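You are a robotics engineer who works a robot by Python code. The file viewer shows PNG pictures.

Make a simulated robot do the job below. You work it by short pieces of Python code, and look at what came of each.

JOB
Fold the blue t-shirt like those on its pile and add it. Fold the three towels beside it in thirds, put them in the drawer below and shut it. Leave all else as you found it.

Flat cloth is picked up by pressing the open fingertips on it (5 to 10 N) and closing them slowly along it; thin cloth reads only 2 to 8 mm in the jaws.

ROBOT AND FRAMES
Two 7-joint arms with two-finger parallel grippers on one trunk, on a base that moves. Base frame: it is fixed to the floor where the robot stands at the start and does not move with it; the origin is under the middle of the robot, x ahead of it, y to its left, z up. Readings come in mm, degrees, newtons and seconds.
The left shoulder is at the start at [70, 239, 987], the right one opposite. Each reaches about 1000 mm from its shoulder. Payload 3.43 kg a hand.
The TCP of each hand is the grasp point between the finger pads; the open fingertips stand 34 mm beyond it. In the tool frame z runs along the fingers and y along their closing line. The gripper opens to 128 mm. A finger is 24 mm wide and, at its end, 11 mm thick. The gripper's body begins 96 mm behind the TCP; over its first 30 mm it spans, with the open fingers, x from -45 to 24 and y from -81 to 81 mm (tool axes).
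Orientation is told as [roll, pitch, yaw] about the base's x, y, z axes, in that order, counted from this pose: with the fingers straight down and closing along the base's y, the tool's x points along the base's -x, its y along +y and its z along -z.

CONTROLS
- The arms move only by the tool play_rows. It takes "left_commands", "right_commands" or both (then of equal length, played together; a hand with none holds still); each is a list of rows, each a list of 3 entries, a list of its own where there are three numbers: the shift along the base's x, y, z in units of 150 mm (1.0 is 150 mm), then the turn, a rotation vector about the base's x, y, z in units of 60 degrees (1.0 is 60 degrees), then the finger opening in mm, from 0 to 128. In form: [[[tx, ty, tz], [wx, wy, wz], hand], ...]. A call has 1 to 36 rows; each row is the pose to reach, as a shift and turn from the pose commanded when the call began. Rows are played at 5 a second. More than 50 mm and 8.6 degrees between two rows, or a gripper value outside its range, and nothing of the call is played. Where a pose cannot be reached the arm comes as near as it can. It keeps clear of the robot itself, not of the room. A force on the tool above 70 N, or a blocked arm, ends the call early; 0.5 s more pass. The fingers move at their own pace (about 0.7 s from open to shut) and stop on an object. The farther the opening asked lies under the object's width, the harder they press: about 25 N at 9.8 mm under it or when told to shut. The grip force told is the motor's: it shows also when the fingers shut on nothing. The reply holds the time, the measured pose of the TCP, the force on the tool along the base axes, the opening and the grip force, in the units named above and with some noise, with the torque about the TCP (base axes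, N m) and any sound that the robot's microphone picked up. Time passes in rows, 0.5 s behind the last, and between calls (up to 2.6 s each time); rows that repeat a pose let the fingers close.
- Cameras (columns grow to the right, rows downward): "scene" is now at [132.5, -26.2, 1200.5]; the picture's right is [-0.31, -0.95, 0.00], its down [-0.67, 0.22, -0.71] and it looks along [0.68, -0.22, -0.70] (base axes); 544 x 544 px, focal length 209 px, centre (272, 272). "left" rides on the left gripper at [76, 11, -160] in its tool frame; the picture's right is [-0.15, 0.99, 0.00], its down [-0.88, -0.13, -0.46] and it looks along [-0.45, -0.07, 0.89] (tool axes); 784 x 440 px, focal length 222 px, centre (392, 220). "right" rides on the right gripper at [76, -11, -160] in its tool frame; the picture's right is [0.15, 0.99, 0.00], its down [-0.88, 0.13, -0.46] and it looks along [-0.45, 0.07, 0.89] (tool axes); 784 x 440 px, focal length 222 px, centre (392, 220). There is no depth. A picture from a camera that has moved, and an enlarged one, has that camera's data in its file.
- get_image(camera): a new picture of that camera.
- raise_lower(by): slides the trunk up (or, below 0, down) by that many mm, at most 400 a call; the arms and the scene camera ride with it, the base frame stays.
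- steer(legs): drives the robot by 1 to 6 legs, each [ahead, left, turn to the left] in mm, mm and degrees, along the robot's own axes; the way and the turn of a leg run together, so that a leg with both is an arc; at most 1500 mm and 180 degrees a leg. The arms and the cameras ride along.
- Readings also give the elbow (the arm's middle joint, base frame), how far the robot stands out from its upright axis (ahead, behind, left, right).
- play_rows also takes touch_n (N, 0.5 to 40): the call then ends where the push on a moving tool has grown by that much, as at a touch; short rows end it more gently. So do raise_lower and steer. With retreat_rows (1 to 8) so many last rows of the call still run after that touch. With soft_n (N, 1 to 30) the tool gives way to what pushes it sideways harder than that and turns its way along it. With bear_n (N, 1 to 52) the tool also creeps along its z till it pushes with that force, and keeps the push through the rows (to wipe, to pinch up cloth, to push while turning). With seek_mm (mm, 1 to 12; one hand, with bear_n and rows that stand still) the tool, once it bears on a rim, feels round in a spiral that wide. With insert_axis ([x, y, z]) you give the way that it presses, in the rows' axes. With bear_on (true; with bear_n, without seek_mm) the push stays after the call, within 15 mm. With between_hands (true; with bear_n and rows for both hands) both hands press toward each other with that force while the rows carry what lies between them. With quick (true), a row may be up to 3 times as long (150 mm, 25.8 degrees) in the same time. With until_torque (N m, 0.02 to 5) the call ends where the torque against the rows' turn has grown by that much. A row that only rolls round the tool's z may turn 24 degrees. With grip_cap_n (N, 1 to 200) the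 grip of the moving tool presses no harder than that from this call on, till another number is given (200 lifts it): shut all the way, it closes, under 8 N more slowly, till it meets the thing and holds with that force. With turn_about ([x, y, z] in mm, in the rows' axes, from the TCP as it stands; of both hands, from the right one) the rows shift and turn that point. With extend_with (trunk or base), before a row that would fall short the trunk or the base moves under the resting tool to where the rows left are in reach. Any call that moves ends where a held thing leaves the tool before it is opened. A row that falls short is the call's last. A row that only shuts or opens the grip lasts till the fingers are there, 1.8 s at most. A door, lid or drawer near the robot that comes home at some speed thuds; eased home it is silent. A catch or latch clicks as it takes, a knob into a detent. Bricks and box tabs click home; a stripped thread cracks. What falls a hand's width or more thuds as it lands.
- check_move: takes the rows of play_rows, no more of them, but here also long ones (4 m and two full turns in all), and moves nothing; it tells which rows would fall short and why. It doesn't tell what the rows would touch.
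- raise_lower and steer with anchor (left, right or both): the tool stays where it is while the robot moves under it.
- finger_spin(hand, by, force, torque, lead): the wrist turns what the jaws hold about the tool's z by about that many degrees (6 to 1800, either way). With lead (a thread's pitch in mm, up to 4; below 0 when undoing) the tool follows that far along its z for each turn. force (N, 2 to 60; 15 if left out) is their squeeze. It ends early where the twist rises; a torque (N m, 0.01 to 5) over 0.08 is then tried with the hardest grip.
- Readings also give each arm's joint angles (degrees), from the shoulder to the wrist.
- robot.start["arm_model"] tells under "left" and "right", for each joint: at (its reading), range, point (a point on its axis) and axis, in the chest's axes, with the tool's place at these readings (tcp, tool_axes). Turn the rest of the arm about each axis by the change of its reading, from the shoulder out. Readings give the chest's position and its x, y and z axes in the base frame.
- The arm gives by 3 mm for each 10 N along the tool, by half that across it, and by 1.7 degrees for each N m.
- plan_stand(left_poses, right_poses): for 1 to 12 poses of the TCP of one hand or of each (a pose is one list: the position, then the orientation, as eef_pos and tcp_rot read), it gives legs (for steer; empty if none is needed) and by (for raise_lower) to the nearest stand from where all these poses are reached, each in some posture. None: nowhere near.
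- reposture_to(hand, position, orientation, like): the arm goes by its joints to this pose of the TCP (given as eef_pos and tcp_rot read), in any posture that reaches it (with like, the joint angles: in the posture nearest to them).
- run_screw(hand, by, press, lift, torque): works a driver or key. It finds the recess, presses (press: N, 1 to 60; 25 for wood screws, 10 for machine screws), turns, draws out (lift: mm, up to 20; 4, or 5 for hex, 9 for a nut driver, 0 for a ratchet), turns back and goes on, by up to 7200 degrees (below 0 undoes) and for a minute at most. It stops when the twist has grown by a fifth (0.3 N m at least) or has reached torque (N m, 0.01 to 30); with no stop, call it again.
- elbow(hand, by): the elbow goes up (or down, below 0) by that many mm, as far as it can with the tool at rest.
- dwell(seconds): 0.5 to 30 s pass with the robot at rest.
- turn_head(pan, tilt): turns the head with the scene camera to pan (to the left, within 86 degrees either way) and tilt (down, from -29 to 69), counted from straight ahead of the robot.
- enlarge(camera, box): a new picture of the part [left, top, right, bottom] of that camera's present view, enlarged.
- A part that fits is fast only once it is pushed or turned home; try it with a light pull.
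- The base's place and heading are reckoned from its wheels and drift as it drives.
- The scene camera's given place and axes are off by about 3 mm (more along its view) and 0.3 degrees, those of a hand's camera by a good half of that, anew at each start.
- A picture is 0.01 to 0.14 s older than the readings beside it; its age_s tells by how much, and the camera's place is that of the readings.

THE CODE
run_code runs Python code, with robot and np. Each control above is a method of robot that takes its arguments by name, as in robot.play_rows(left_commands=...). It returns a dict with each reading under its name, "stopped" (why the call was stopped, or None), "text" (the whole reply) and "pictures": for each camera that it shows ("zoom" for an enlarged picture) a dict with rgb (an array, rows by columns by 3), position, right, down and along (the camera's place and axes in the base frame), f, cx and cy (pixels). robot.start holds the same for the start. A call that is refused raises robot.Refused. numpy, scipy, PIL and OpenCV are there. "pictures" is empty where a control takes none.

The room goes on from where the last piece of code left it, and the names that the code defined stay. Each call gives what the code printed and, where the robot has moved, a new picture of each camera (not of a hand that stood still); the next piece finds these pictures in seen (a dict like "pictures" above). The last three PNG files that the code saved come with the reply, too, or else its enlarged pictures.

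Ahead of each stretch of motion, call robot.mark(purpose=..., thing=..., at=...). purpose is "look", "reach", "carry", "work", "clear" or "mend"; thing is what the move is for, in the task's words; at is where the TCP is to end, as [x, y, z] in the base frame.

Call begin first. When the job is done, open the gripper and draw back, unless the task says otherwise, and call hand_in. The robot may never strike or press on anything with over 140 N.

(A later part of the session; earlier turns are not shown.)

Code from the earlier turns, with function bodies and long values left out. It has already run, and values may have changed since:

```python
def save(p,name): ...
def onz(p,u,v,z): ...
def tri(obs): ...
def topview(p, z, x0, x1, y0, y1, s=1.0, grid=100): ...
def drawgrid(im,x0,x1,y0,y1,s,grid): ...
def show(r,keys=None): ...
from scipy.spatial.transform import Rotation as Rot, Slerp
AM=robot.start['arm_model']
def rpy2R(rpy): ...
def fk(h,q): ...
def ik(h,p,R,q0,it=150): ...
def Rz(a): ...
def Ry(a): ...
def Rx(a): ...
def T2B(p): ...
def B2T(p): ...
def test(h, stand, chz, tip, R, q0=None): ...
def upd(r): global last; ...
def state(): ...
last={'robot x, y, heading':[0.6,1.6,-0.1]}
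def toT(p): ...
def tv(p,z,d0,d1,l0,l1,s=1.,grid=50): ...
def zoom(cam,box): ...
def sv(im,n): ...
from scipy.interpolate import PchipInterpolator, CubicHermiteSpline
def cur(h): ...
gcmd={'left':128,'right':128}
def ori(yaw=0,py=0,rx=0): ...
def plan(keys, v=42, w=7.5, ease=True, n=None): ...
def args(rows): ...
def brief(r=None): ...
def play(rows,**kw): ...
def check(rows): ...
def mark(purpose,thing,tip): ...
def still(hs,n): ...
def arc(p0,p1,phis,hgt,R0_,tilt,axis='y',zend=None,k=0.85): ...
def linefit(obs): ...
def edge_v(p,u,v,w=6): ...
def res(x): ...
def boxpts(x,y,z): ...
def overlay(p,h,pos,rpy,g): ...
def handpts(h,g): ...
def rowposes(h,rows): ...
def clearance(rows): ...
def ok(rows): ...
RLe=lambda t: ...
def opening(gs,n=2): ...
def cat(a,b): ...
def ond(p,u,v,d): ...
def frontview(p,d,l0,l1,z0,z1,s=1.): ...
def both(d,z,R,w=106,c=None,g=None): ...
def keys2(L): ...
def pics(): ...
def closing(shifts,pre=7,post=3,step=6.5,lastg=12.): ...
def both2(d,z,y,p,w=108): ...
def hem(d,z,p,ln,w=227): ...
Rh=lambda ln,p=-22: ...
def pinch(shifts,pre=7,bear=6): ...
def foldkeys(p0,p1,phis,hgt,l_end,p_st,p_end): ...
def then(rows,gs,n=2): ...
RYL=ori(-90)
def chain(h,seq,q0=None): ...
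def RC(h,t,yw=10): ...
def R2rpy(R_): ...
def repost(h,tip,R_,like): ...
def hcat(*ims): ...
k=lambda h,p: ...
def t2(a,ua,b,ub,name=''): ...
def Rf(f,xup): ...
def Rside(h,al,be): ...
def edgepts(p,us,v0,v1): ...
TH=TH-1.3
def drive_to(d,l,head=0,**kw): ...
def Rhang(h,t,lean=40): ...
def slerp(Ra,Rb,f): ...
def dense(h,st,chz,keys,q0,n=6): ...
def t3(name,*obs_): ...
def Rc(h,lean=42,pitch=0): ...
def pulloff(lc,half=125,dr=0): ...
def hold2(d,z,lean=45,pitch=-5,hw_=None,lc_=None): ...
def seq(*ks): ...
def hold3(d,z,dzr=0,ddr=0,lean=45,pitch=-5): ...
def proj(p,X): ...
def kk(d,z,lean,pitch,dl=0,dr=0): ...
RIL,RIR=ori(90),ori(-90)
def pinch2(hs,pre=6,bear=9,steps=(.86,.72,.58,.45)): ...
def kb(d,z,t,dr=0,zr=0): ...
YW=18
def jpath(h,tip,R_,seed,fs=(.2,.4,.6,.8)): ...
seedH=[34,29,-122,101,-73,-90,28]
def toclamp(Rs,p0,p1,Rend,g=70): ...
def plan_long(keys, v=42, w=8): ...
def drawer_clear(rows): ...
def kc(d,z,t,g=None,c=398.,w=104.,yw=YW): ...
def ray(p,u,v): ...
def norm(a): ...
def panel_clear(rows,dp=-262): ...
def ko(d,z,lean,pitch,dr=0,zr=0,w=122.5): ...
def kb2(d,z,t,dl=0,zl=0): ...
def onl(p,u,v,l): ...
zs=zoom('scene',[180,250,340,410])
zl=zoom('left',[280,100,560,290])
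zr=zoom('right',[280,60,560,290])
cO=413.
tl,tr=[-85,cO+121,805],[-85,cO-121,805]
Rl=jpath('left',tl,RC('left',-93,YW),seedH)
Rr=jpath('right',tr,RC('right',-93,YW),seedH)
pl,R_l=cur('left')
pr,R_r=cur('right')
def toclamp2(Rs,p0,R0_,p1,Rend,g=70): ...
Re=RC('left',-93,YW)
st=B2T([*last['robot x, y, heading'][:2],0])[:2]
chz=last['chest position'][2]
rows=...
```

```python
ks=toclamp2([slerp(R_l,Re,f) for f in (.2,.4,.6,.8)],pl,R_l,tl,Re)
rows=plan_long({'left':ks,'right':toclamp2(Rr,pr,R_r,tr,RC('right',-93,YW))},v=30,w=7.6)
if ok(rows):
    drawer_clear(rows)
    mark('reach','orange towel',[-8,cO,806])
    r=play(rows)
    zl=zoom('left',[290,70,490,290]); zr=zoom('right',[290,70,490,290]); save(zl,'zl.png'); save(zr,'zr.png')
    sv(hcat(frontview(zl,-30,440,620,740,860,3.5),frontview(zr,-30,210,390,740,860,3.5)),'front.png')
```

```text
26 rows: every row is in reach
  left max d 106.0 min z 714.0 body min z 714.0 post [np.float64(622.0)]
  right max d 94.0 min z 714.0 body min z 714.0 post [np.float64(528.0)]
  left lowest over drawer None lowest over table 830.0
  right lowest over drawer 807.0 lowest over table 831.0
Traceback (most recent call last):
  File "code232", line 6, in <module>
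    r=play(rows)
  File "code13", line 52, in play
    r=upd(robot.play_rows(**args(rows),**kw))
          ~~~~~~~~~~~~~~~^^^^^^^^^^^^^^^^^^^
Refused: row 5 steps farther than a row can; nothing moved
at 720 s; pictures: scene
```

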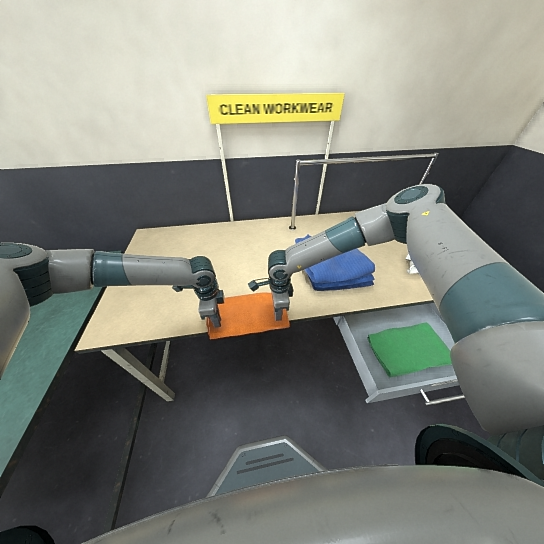

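```python
def plan_long(keys,v=42,w=8,ease=True):
    from scipy.spatial.transform import RotationSpline
    hs=list(keys); K={}
    for h in hs:
        L=[(cur(h)[0],cur(h)[1],gcmd[h])]
        for k in keys[h]:
            k=list(k)+[None]*(3-len(k))
            L.append((np.array(k[0],float) if k[0] is not None else L[-1][0],k[1] if k[1] is not None else L[-1][1],k[2] if k[2] is not None else L[-1][2]))
        K[h]=L
    m=len(K[hs[0]]); t=[0]
    for i in range(1,m): t.append(t[-1]+max([.3]+[max(np.linalg.norm(K[h][i][0]-K[h][i-1][0])/v,np.degrees(Rot.from_matrix(K[h][i][1]@K[h][i-1][1].T).magnitude())/w) for h in hs]))
    t=np.array(t); tt=np.linspace(0,t[-1]*(1-1e-9),800)
    F={h:(PchipInterpolator(t,np.array([k[0] for k in K[h]])),RotationSpline(t,Rot.from_matrix([k[1] for k in K[h]]))) for h in hs}
    ds=[]
    for h in hs:
        RR=F[h][1](tt); tcp=F[h][0](tt)-34*RR.as_matrix()[:,:,2]
        ds.append(np.maximum(np.linalg.norm(np.diff(tcp,axis=0),axis=1)/v,np.degrees((RR[1:]*RR[:-1].inv()).magnitude())/w))
    s=np.r_[0,np.cumsum(np.max(ds,0)+1e-6)]
    N=int(np.ceil(s[-1]+1.5)); wt=np.ones(N)
    if N>=4: wt[0]=.55;wt[-1]=.35;wt[-2]=.7
    ss=np.interp(np.cumsum(wt)/wt.sum()*s[-1],s,tt)
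    out={}
    for h in hs:
        p=F[h][0](ss); RR=F[h][1](ss).as_matrix(); g=np.interp(ss,t,[k[2] for k in K[h]])
        p0=K[h][0][0]-34*K[h][0][1][:,2]; rows=[]
        for i in range(N):
            rv=np.degrees(Rot.from_matrix(RR[i]@K[h][0][1].T).as_rotvec())
            rows.append([(Rz(TH)@(p[i]-34*RR[i][:,2]-p0)/150).tolist(),(Rz(TH)@rv/60).tolist(),float(g[i])])
        out[h]=rows
    return out
rows=plan_long({'left':ks,'right':toclamp2(Rr,pr,R_r,tr,RC('right',-93,YW))},v=30,w=8.1)
if ok(rows):
    drawer_clear(rows)
    mark('reach','orange towel',[-8,cO,806])
    r=play(rows)
    zl=zoom('left',[290,70,490,290]); zr=zoom('right',[290,70,490,290]); save(zl,'zl.png'); save(zr,'zr.png')
    sv(hcat(frontview(zl,-30,440,620,740,860,3.5),frontview(zr,-30,210,390,740,860,3.5)),'front.png')
```

```text
24 rows: every row is in reach
  left max d 106.0 min z 714.0 body min z 714.0 post [np.float64(622.0)]
  right max d 95.0 min z 714.0 body min z 714.0 post [np.float64(529.0)]
  left lowest over drawer None lowest over table 828.0
  right lowest over drawer 798.0 lowest over table 829.0
t 725.2 stopped None chest z 1286.9 base [-552.9  420.4] 0.0
  left tip [-86.1 534.1 804. ] rpy [  92.5    1.  -108.1] F [-0.4  1.1 -1.3] open 69.0 gf 0.1 q [38, 35, -123, 107, -74, -91, 29]
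  right tip [-85.9 291.4 803.4] rpy [-92.7   0.9 108.1] F [-1.5  2.   3.4] open 69.8 gf 0.0 q [-27, 11, -16, 106, 3, 16, -92]
   left joints allow a turn about the tool's z of : [210.0, -140.0]
   right joints allow a turn about the tool's z of : [320.0, -130.0]
   stops so far : 1
at 725 s; pictures: scene, right, left, zl.png, zr.png, front.png
```

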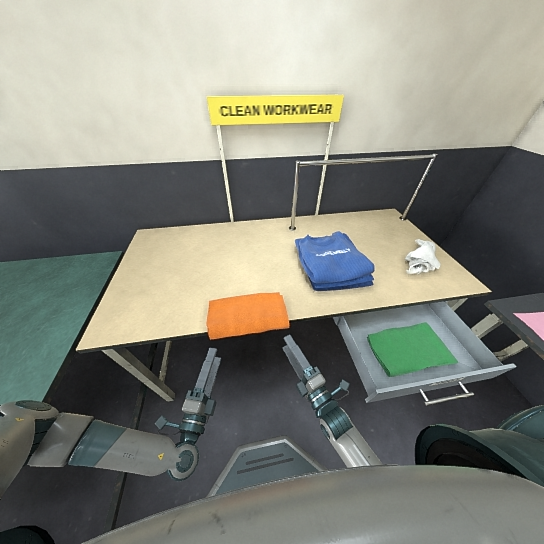

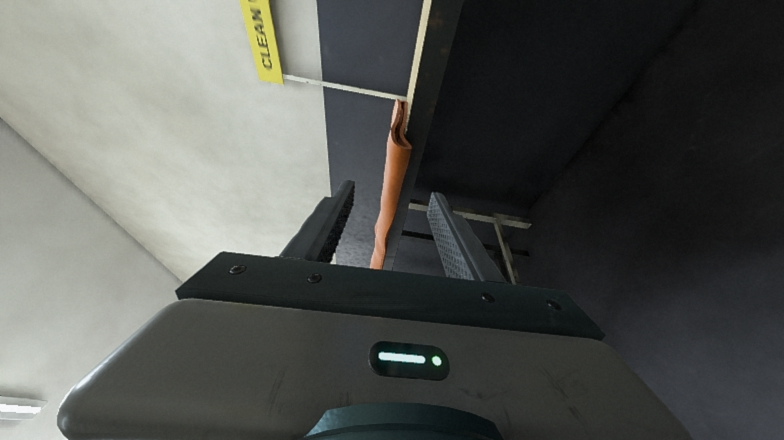

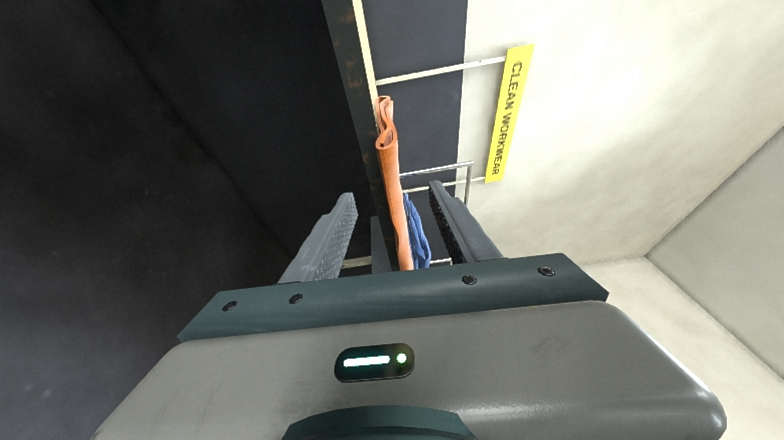

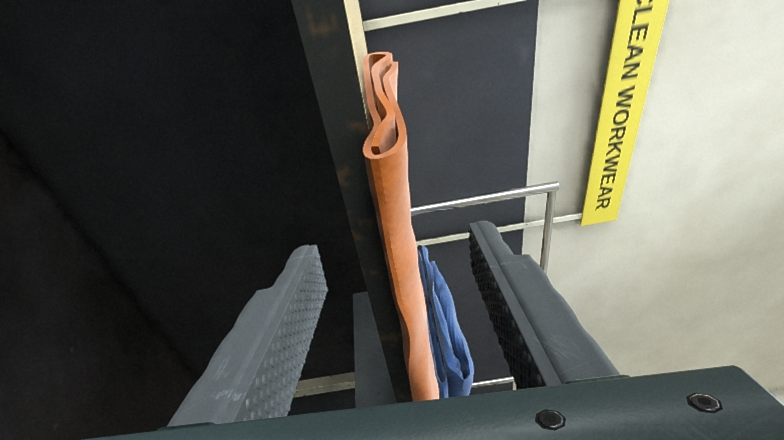

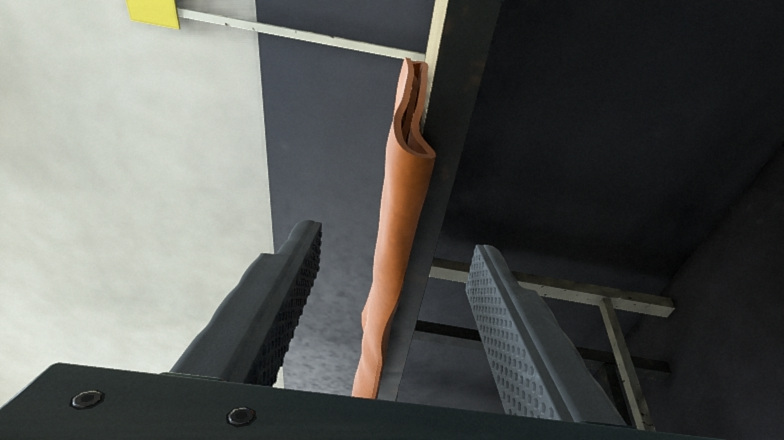

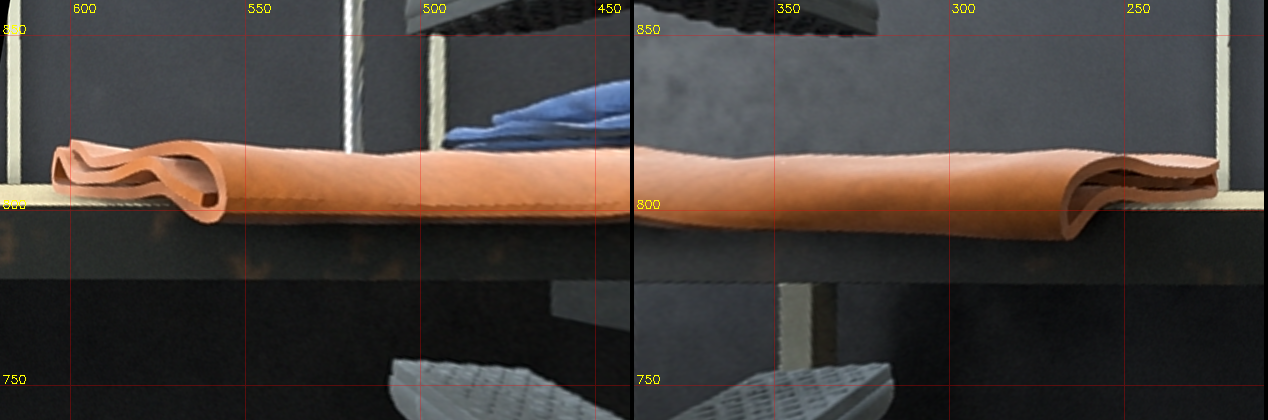

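```python
cO=412.
def kc2(d,z,t,g=None,c=None,w=104.,dl=4):
    k=kc(d,z,t,g,c=cO if c is None else c,w=w); k['left'][0][0]+=dl; return k
print('elbow',B2T(last['right_elbow']))
chk=plan(seq(kc2(-8,805,-90),kc2(-7,830,-84),kc2(-12,885,-60),kc2(-35,935,-32),kc2(-55,950,-22,c=cO-18),kc2(-42,880,-16,c=376),kc2(-36,815,-12,c=376),kc2(-95,760,-13,c=376),kc2(-169,717,-20,c=376)),v=44)
print(ok(chk))
rows=plan(seq(kc2(-45,802,-93,70,w=113),kc2(-10,801,-93,70)),v=22)
if ok(rows):
    r=play(rows)
    rows=plan(seq(kc2(-9,807,-92,44),kc2(-8,809,-90,24)),n=4)
    rows=then(rows,0,3)
    for h in rows:
        for x in rows[h][-3:]: x[0]=list(np.array(x[0])+[0,0,-2/150])
    if ok(rows): r=play(rows)
zl=zoom('left',[310,90,470,290]); zr=zoom('right',[310,90,470,290]); save(zl,'zl.png'); save(zr,'zr.png')
```

```text
elbow [-648.5  106.9  898. ]
20 rows: every row is in reach
  left max d 23.0 min z 698.0 body min z 715.0 post [np.float64(693.0)]
  right max d 19.0 min z 698.0 body min z 713.0 post [np.float64(597.0)]
True
6 rows: every row is in reach
  left max d 0.0 min z 710.0 body min z 710.0 post [np.float64(730.0)]
  right max d -4.0 min z 710.0 body min z 710.0 post [np.float64(640.0)]
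t 726.9 stopped None chest z 1286.1 base [-552.9  420.4] 0.0
  left tip [ -5.9 516.4 800.7] rpy [  92.9    1.1 -108.1] F [-0.2  0.8 -1.5] open 69.0 gf 0.0 q [43, 32, -119, 100, -68, -84, 33]
  right tip [-10.2 308.5 801.6] rpy [-93.3   1.2 108.1] F [-2.1  2.7  3.7] open 69.8 gf 0.0 q [-17, 9, -17, 100, 2, 12, -90]
   left joints allow a turn about the tool's z of : [210.0, -140.0]
   right joints allow a turn about the tool's z of : [320.0, -140.0]
   stops so far : 1
7 rows: every row is in reach
  left max d 0.0 min z 715.0 body min z 715.0 post [np.float64(730.0)]
  right max d -4.0 min z 715.0 body min z 715.0 post [np.float64(640.0)]
t 728.8 stopped None chest z 1286.6 base [-552.9  420.4] 0.0
  left tip [ -4.2 515.6 807. ] rpy [  90.2   -0.1 -108.1] F [-0.1  0.4 -0.9] open 9.0 gf 10.7 q [44, 33, -119, 103, -65, -83, 32]
  right tip [ -7.5 308.5 807.4] rpy [-89.9  -0.1 107.8] F [-1.6  2.6  3.3] open 13.3 gf 24.9 q [-18, 8, -16, 104, 3, 5, -90]
   left_mean force : [-0.25, 0.43, -1.04]
   right_mean force : [-1.69, 2.74, 3.06]
   left joints allow a turn about the tool's z of : [210.0, -150.0]
   right joints allow a turn about the tool's z of : [330.0, -150.0]
   stops so far : 1
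at 729 s; pictures: scene, right, left, zl.png, zr.png
```

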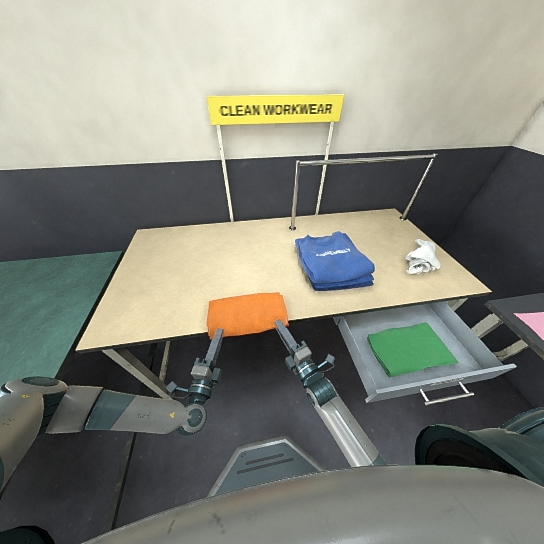

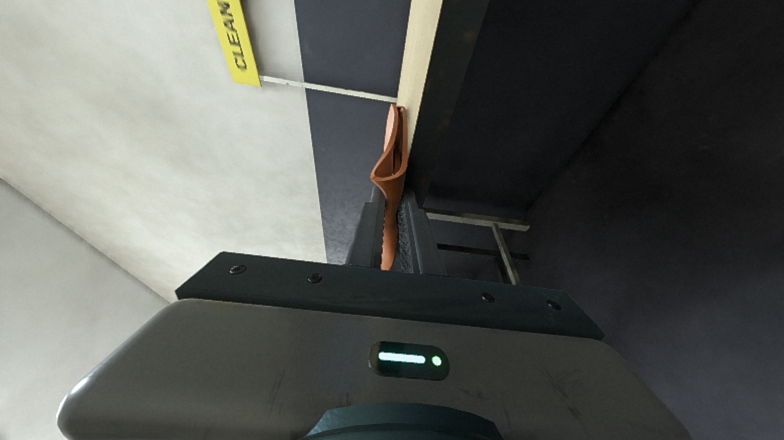

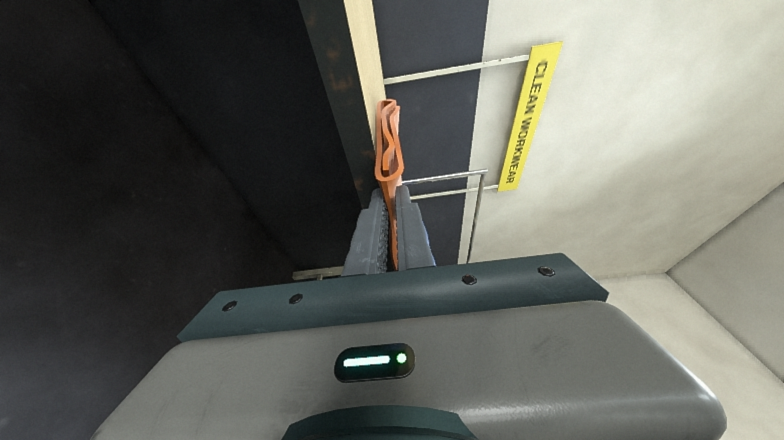

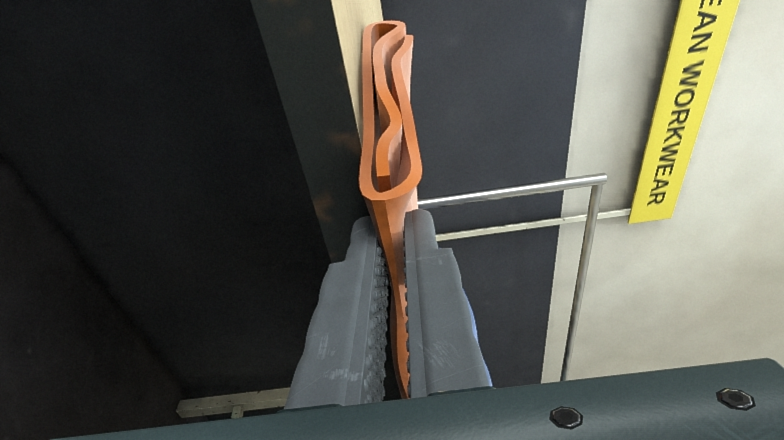

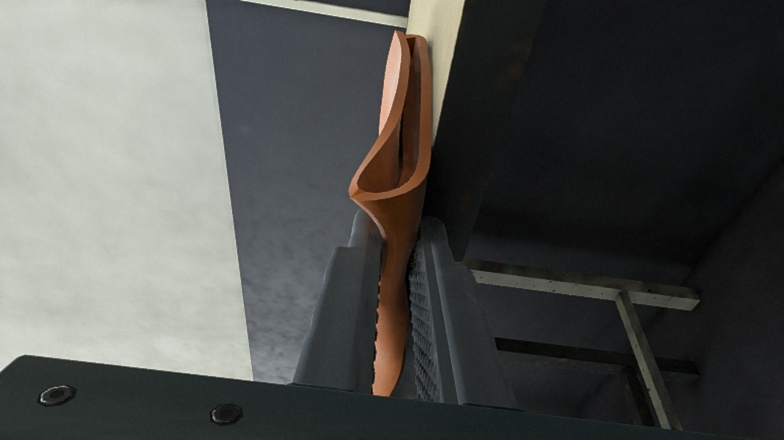

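```python
mark('carry','orange towel',[-169,-212,718])
rows=plan(seq(kc2(-8,830,-84),kc2(-12,885,-60,dl=3),kc2(-35,935,-32,dl=1),kc2(-55,950,-22,c=cO-18,dl=0)),v=28,w=7)
if ok(rows):
    r=play(rows)
print('elbows',B2T(last['right_elbow']),B2T(last['left_elbow']))
print({k:v for k,v in last.items() if 'stand' in k or 'out' in k})
P=pics()
zs=zoom('scene',[400,230,544,374]); save(zs,'zs.png')
```

```text
12 rows: every row is in reach
  left max d 2.0 min z 745.0 body min z 745.0 post [np.float64(728.0)]
  right max d -3.0 min z 745.0 body min z 745.0 post [np.float64(638.0)]
t 732.1 stopped None chest z 1285.5 base [-552.9  420.4] 0.0
  left tip [-54.5 498.  950.4] rpy [ 22.8 -16.4 -96.8] F [ 0.1 -0.6 -0.7] open 8.6 gf 10.8 q [85, 40, -104, 137, 50, -68, 12]
  right tip [-54.8 289.7 949.1] rpy [-23.1 -16.8  96.9] F [-0.1  0.8 -0.5] open 12.9 gf 24.4 q [25, 23, -23, 139, 43, -115, -40]
   left joints allow a turn about the tool's z of : [220.0, -200.0]
   right joints allow a turn about the tool's z of : [210.0, -160.0]
   stops so far : 1
elbows [-288.7   26.7  934.1] [-137.8  912.8 1251. ]
{"left joints allow a turn about the tool's z of": [220.0, -200.0], "right joints allow a turn about the tool's z of": [210.0, -160.0], 'stands out': [520.0, 300.0, 570.0, 470.0]}
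at 735 s; pictures: scene, right, left, zs.png
```

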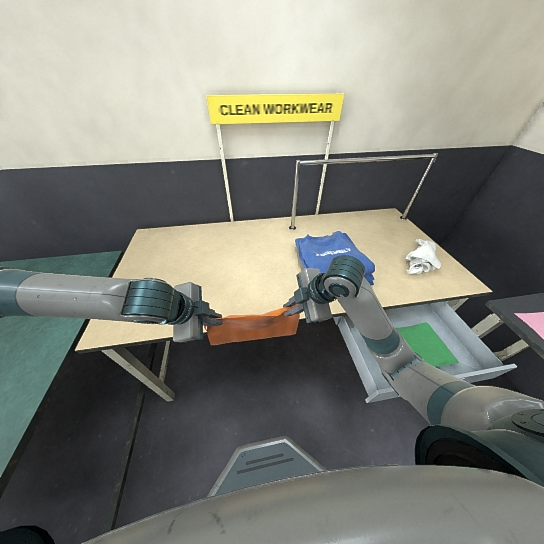

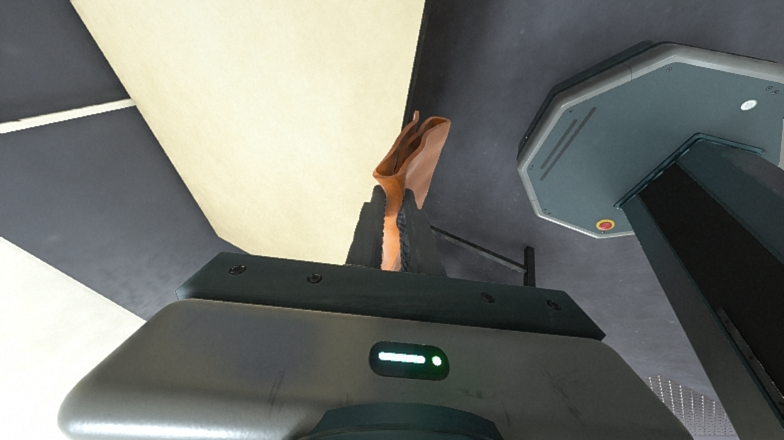

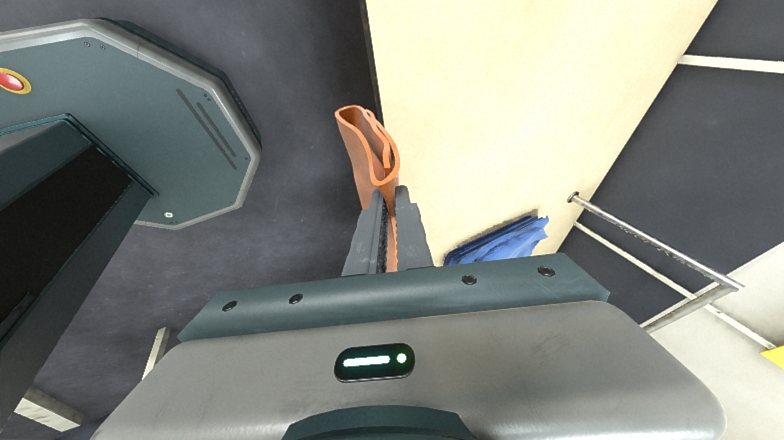

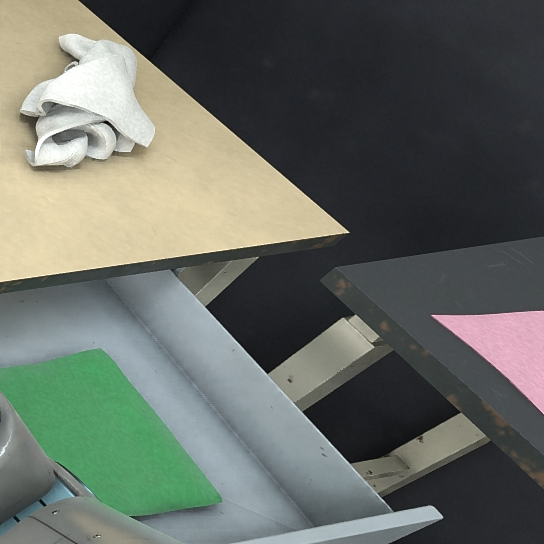

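```python
r=upd(robot.elbow(hand='right',by=310)); brief(r); print(B2T(last['right_elbow']), last['stands out'])
if B2T(last['right_elbow'])[2]>1150 and r['stopped'] is None:
    r=drive_to(-556,-168); brief(r); print(B2T(last['right_elbow']))
P=pics()
zs=zoom('scene',[160,270,340,450]); save(zs,'zs.png')
```

```text
t 737.4 stopped None chest z 1287.0 base [-552.9  420.4] 0.0
  left tip [-54.3 497.8 950.5] rpy [ 22.8 -16.4 -96.9] F [-0.2 -0.7 -0.5] open 8.6 gf 10.4 q [85, 40, -104, 137, 50, -68, 12]
  right tip [-54.7 289.5 950. ] rpy [-23.1 -16.8  96.9] F [-0.1  0.7  0.1] open 12.9 gf 24.7 q [82, 50, -100, 139, 50, -66, 3]
   stops so far : 1
[-186.6 -128.  1237. ] [520.0, 300.0, 570.0, 620.0]
t 741.4 stopped None chest z 1287.0 base [-563.2 -168. ] -0.6
  left tip [-60.6 -96.1 950.5] rpy [ 22.8 -16.4 -97.6] F [-0.4 -0.7 -0.5] open 8.6 gf 10.2 q [85, 40, -104, 137, 50, -68, 12]
  right tip [ -63.8 -304.8  949.6] rpy [-23.1 -16.7  96.1] F [-0.4  0.7 -0.1] open 12.9 gf 25.4 q [82, 50, -100, 139, 51, -66, 3]
   stops so far : 1
[-200.1 -719.  1237. ]
at 742 s; pictures: scene, right, left, zs.png
```

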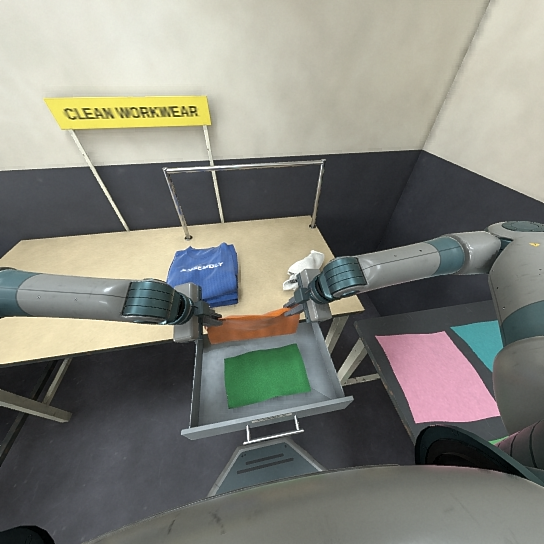

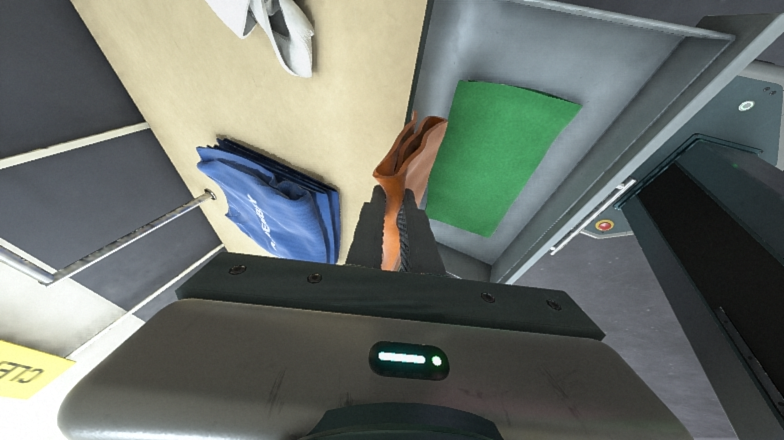

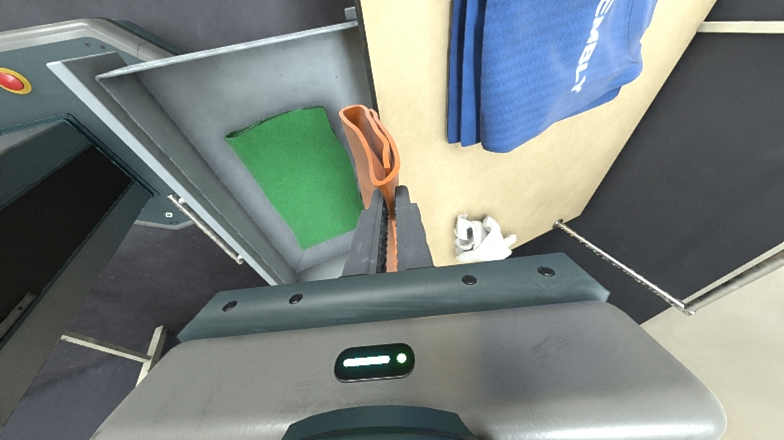

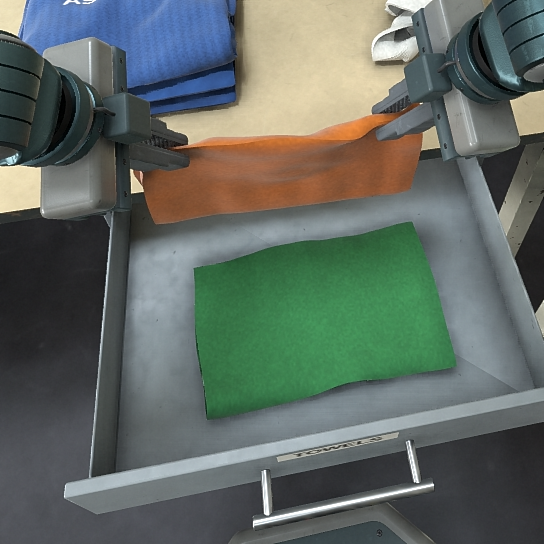

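```python
L_,R_c=P['left'],P['right']
print('edge',onz(toT(L_),428,5,800.5),onz(toT(L_),409,105,800.5),onz(toT(R_c),361,5,800.5),onz(toT(R_c),378,105,800.5))
t3('green near left',(L_,582,104),(zs,207,418)); t3('green near right',(R_c,226,137),(zs,455,367))
t3('green nl/nr other cams',(R_c,304,248),(L_,582,104)); t3('',(L_,487,237),(R_c,226,137))
t3('green far left',(L_,459,81),(zs,194,268)); t3('green far right',(R_c,324,106),(zs,412,222))
t3('bottom L',(L_,446,119),(zs,155,224)); t3('bottom R',(R_c,343,110),(zs,411,191))
print(toT(L_)['position'],toT(R_c)['position'])
save(L_,'L.png')
```

```text
edge [ 73.2  23.  800.5] [ 37.9 -74.9 800.5] [  60.3 -425.9  800.5] [  29.8 -327.8  800.5]
green near left [-272.7  -25.8 1135.8] [123.2 123.2]
green near right [-250.3 -372.7 1102.6] [125. 125.]
green nl/nr other cams [127.7 -68.4 938.4] [30.9 30.9]
 [ 127.6 -300.8  935. ] [23.1 23.1]
green far left [-86.5 -50.3 942.9] [93.1 93.1]
green far right [ -82.1 -345.3  937.5] [84.6 84.6]
bottom L [-54.9 -47.6 927.2] [57.5 57.5]
bottom R [ -41.  -341.8  884.5] [61.8 61.8]
[-108.3   36.5 1104.6] [-115.2 -435.3 1102.6]
at 742 s; pictures: L.png
```

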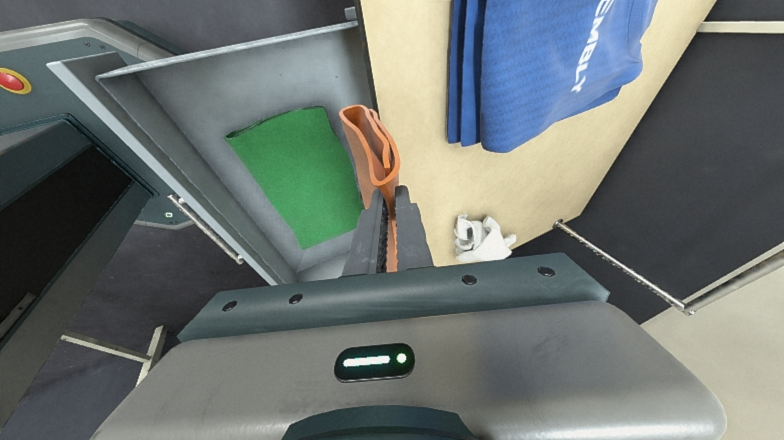

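```python
print('edge',onz(toT(R_c),428,5,800.5),onz(toT(R_c),409,105,800.5),onz(toT(L_),361,5,800.5),onz(toT(L_),378,105,800.5))
t3('green near left',(L_,226,137),(R_c,487,237),(zs,207,418)); t3('green near right',(R_c,582,104),(L_,304,248),(zs,455,367))
t3('green far left',(L_,324,106),(zs,194,268)); t3('green far right',(R_c,459,81),(zs,412,222))
t3('bottom L',(L_,343,110),(zs,155,224)); t3('bottom R',(R_c,446,119),(zs,411,191))
t3('panel outer left',(L_,47,63),(zs,64,497))
print('inner front top',onz(toT(L_),98,76,752),onz(toT(R_c),733,38,752))
```

```text
edge [ -17.8 -435.4  800.5] [ -15.5 -339.   800.5] [ -6.   34.8 800.5] [ -7.7 -62.3 800.5]
green near left [-224.3  -74.4  683. ] [2.9 4.9 5.1]
green near right [-228.5 -363.1  679.5] [1.6 3.4 4.1]
green far left [-68.  -68.2 706.9] [2. 2.]
green far right [ -52.7 -356.4  686.1] [0.9 0.9]
bottom L [-62.7 -45.  827.5] [3.4 3.4]
bottom R [ -70.1 -338.6  810.1] [0.5 0.5]
panel outer left [-287.7   43.9  770.1] [2.7 2.7]
inner front top [-270.9   25.7  752. ] [-282.9 -448.6  752. ]
at 742 s; pictures: none, as the robot has not moved
```

```python
cD=-214.
def kd(d,z,t,g=None):
    k=kc(d,z,t,g,c=cD); k['left'][0][0]+=2; k['right'][0][0]-=2; return k
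rows=plan(seq(kd(-50,888,-16),kd(-44,832,-12),kd(-57,805,-12),kd(-102,760,-13),kd(-140,724,-14),kd(-157,712,-15)),v=20)
panel_clear(rows,-270)
if ok(rows): r=play(rows)
zl=zoom('left',[290,60,560,290]); zr=zoom('right',[240,60,500,290]); save(zl,'zl.png'); save(zr,'zr.png')
zs=zoom('scene',[170,290,340,460]); save(zs,'zs.png')
```

```text
left lowest near panel 852.0 lowest over table 929.0 lowest over side walls 845.0
  right lowest near panel 824.0 lowest over table 929.0 lowest over side walls 845.0
17 rows: every row is in reach
  left max d 13.0 min z 706.0 body min z 790.0 post [np.float64(617.0)]
  right max d 9.0 min z 706.0 body min z 790.0 post [np.float64(741.0)]
t 745.8 stopped None chest z 1286.8 base [-563.2 -168.1] -0.6
  left tip [-155.  -109.6  711.9] rpy [ 15.7 -17.2 -94.8] F [ 0.3 -0.3  0.5] open 8.6 gf 10.1 q [56, 36, -111, 123, 22, -61, 16]
  right tip [-158.7 -317.3  712.4] rpy [-15.8 -17.6  94.9] F [0.2 0.6 0.2] open 12.9 gf 24.9 q [52, 49, -106, 125, 24, -54, 3]
   left joints allow a turn about the tool's z of : [230.0, -250.0]
   right joints allow a turn about the tool's z of : [270.0, -210.0]
   stops so far : 1
at 746 s; pictures: scene, right, left, zl.png, zr.png, zs.png
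```

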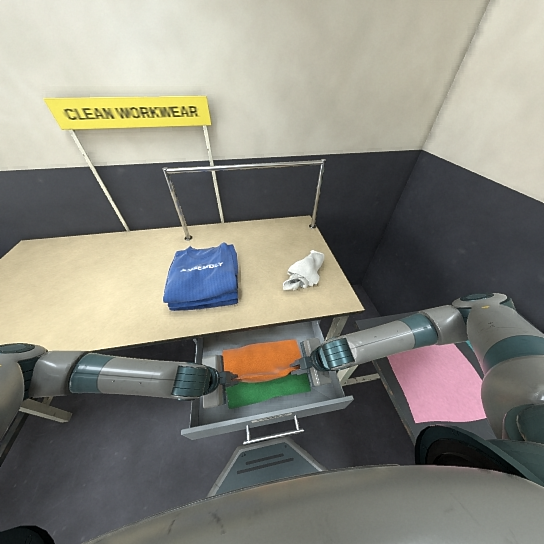

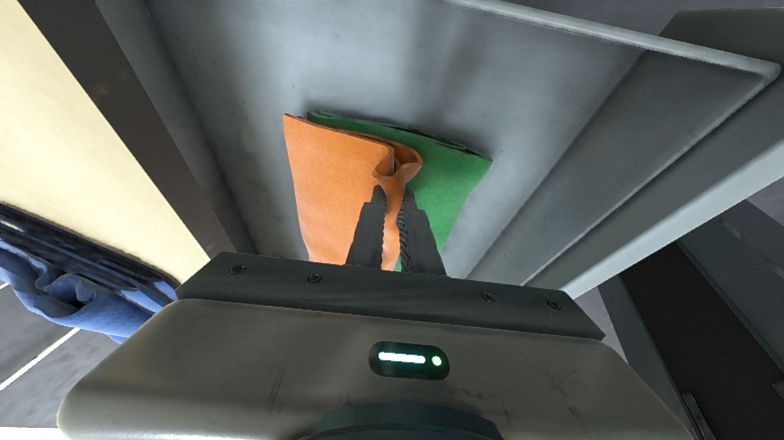

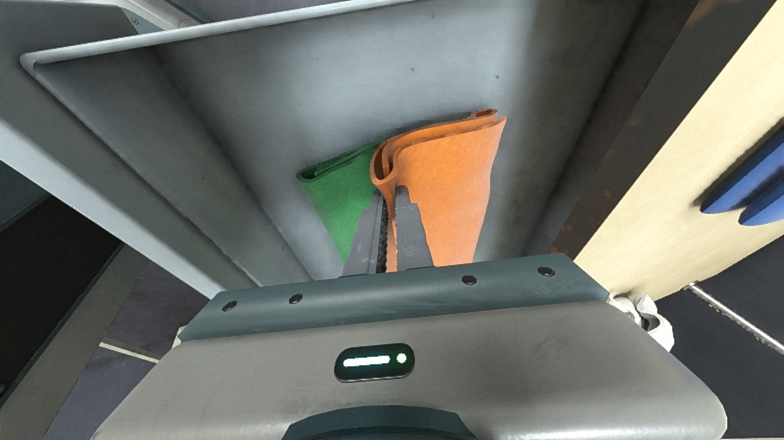

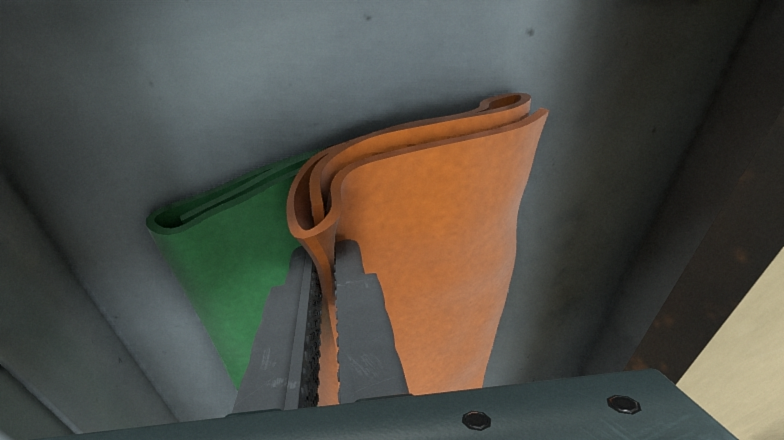

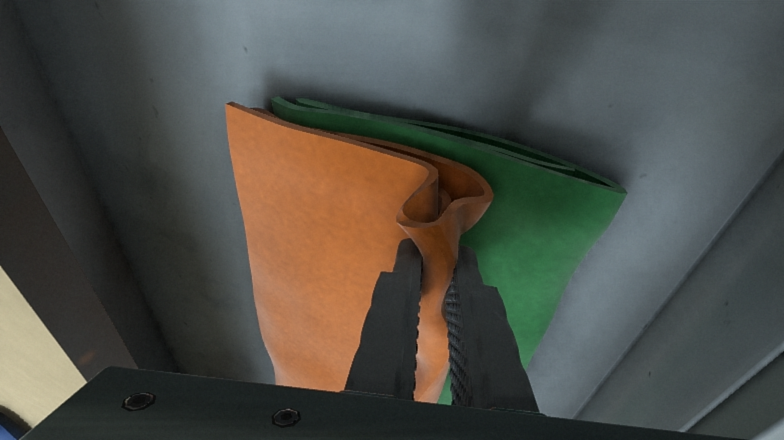

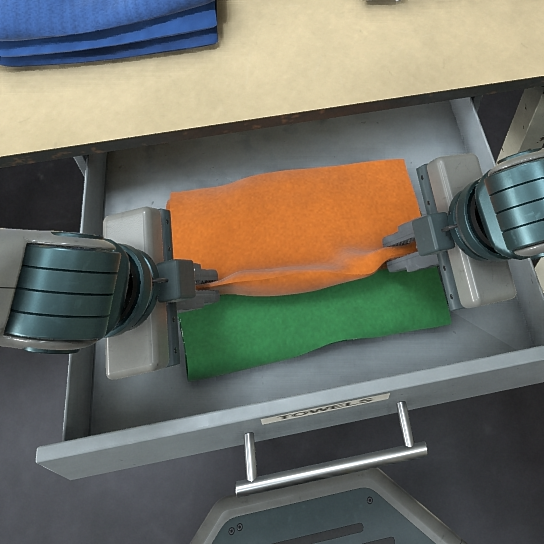

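```python
t3('orange far left',(zl,547,110),(zs,167,194)); t3('orange far right',(zr,227,103),(zs,404,159))
t3('green near left',(zl,149,221),(zs,188,379)); t3('green near right',(zr,626,192),(zs,450,325))
print(onz(toT(zr),272,99,686))
```

```text
orange far left [-41.9 -62.4 711.2] [2.9 2.9]
orange far right [ -39.3 -358.7  692.3] [0.1 0.1]
green near left [-229.7  -75.   684.1] [1.1 1.1]
green near right [-231.6 -361.1  675.8] [1.3 1.3]
[ -60.5 -363.8  686. ]
at 746 s; pictures: none, as the robot has not moved
```

```python
rows=plan(seq(kd(-194,718,-22)),v=9,w=2)
rows=then(rows,28,2)
panel_clear(rows,-270)
if ok(rows):
    r=play(rows)
    mark('clear','orange towel',[-215,cD,830])
    rows=plan(seq(kd(-203,734,-22,28),kd(-216,757,-18,28),kd(-216,830,-10,28)),v=16,w=4)
    panel_clear(rows,-270)
    if ok(rows): r=play(rows)
zl=zoom('left',[290,40,560,290]); zr=zoom('right',[240,40,500,290]); save(zl,'zl.png'); save(zr,'zr.png')
zs=zoom('scene',[170,290,340,460]); sv(tv(zs,703,-290,60,-470,50,1.8),'top.png')
```

```text
left lowest near panel 795.0 lowest over table None lowest over side walls 845.0
  right lowest near panel 795.0 lowest over table None lowest over side walls 845.0
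9 rows: every row is in reach
  left max d -112.0 min z 705.0 body min z 785.0 post [np.float64(738.0)]
  right max d -116.0 min z 705.0 body min z 785.0 post [np.float64(847.0)]
t 748.0 stopped None chest z 1287.1 base [-563.2 -168.1] -0.6
  left tip [-192.1 -109.8  718.6] rpy [ 23.  -16.9 -97. ] F [ 0.2 -0.8  0. ] open 28.5 gf 0.1 q [50, 36, -113, 129, 7, -70, 20]
  right tip [-196.2 -318.3  717.7] rpy [-22.8 -16.4  96.7] F [-0.2  0.3 -0.6] open 28.1 gf 0.1 q [44, 50, -107, 131, 6, -61, 9]
   left_mean force : [0.01, -0.6, -0.12]
   right_mean force : [-0.15, 0.34, -0.55]
   left joints allow a turn about the tool's z of : [230.0, -250.0]
   right joints allow a turn about the tool's z of : [270.0, -220.0]
   stops so far : 1
  left lowest near panel 802.0 lowest over table None lowest over side walls 853.0
  right lowest near panel 802.0 lowest over table None lowest over side walls 853.0
9 rows: right hand would fall short: row 8, 9 (row 8: joint 4 at its end (1 is at the shoulder); short by 5.0 mm and 0.0 degrees; the last pose is in reach with the trunk moved by 50.0 mm; with extend_with the robot looks for a place from which the rows are in reach)
  left max d -154.0 min z 713.0 body min z 793.0 post [np.float64(780.0)]
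  right max d -158.0 min z 713.0 body min z 793.0 post [np.float64(882.0)]
at 748 s; pictures: scene, right, left, zl.png, zr.png, top.png
```

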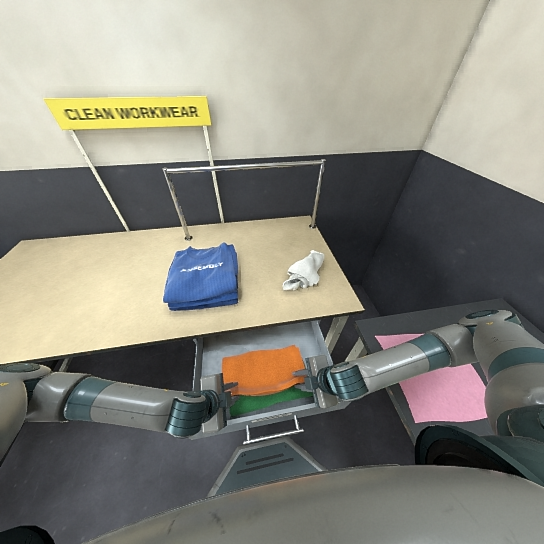

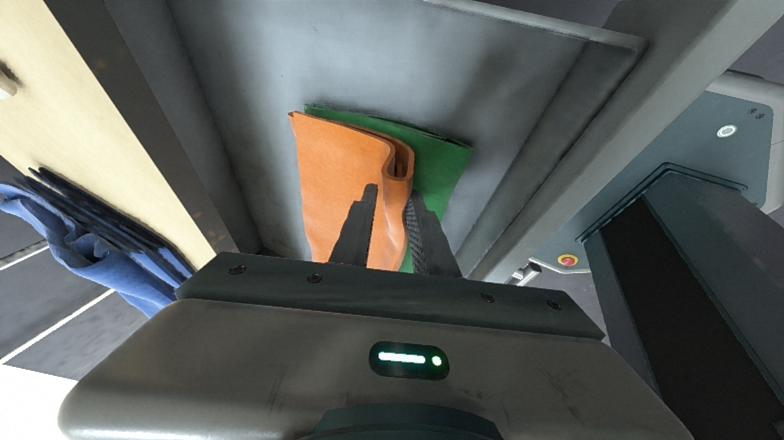

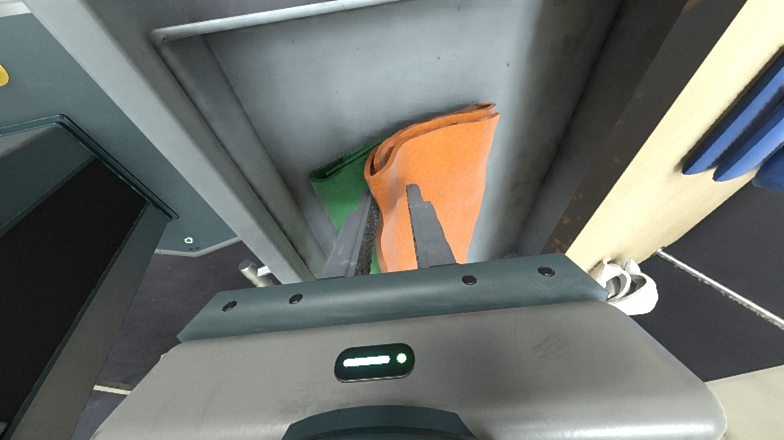

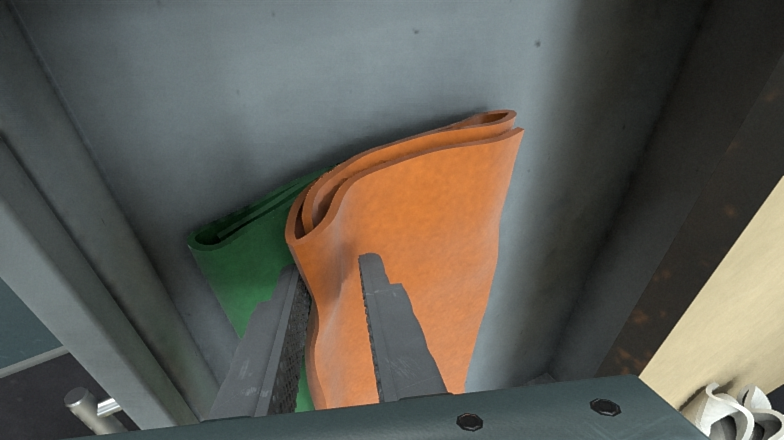

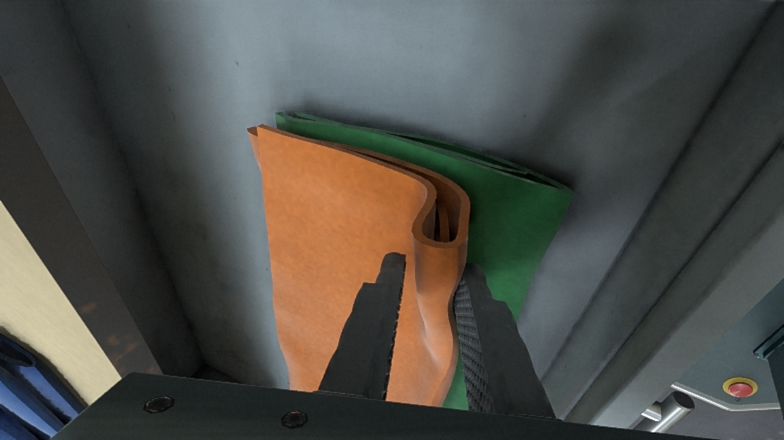

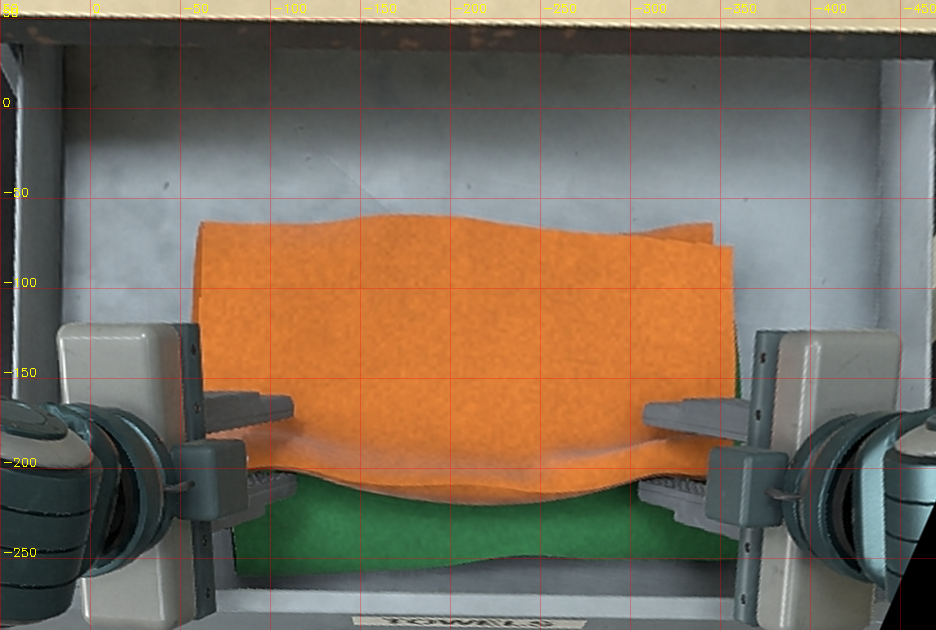

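```python
rows=plan(seq(kd(-205,734,-22,28),kd(-224,755,-18,28),kd(-212,792,-10,28)),v=14,w=4)
panel_clear(rows,-270)
if ok(rows): r=play(rows)
zl=zoom('left',[290,40,560,290]); zr=zoom('right',[240,40,500,290]); save(zl,'zl.png'); save(zr,'zr.png')
zs=zoom('scene',[170,290,340,460]); sv(tv(zs,700,-290,60,-470,50,1.8),'top.png')
```

```text
left lowest near panel 801.0 lowest over table None lowest over side walls 851.0
  right lowest near panel 801.0 lowest over table None lowest over side walls 852.0
8 rows: every row is in reach
  left max d -150.0 min z 712.0 body min z 792.0 post [np.float64(776.0)]
  right max d -154.0 min z 711.0 body min z 792.0 post [np.float64(879.0)]
t 750.2 stopped None chest z 1288.0 base [-563.2 -168.1] -0.6
  left tip [-210.  -110.3  791.8] rpy [ 10.4 -17.8 -93.2] F [-0.2 -0.5  0.1] open 28.5 gf 0.0 q [59, 37, -109, 138, 30, -72, 19]
  right tip [-214.2 -318.1  792.5] rpy [-10.6 -17.8  93.3] F [-0.5  0.2 -0.9] open 28.1 gf 0.0 q [56, 52, -106, 140, 32, -64, 6]
   left joints allow a turn about the tool's z of : [230.0, -250.0]
   right joints allow a turn about the tool's z of : [240.0, -210.0]
   stops so far : 1
at 750 s; pictures: scene, right, left, zl.png, zr.png, top.png
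```

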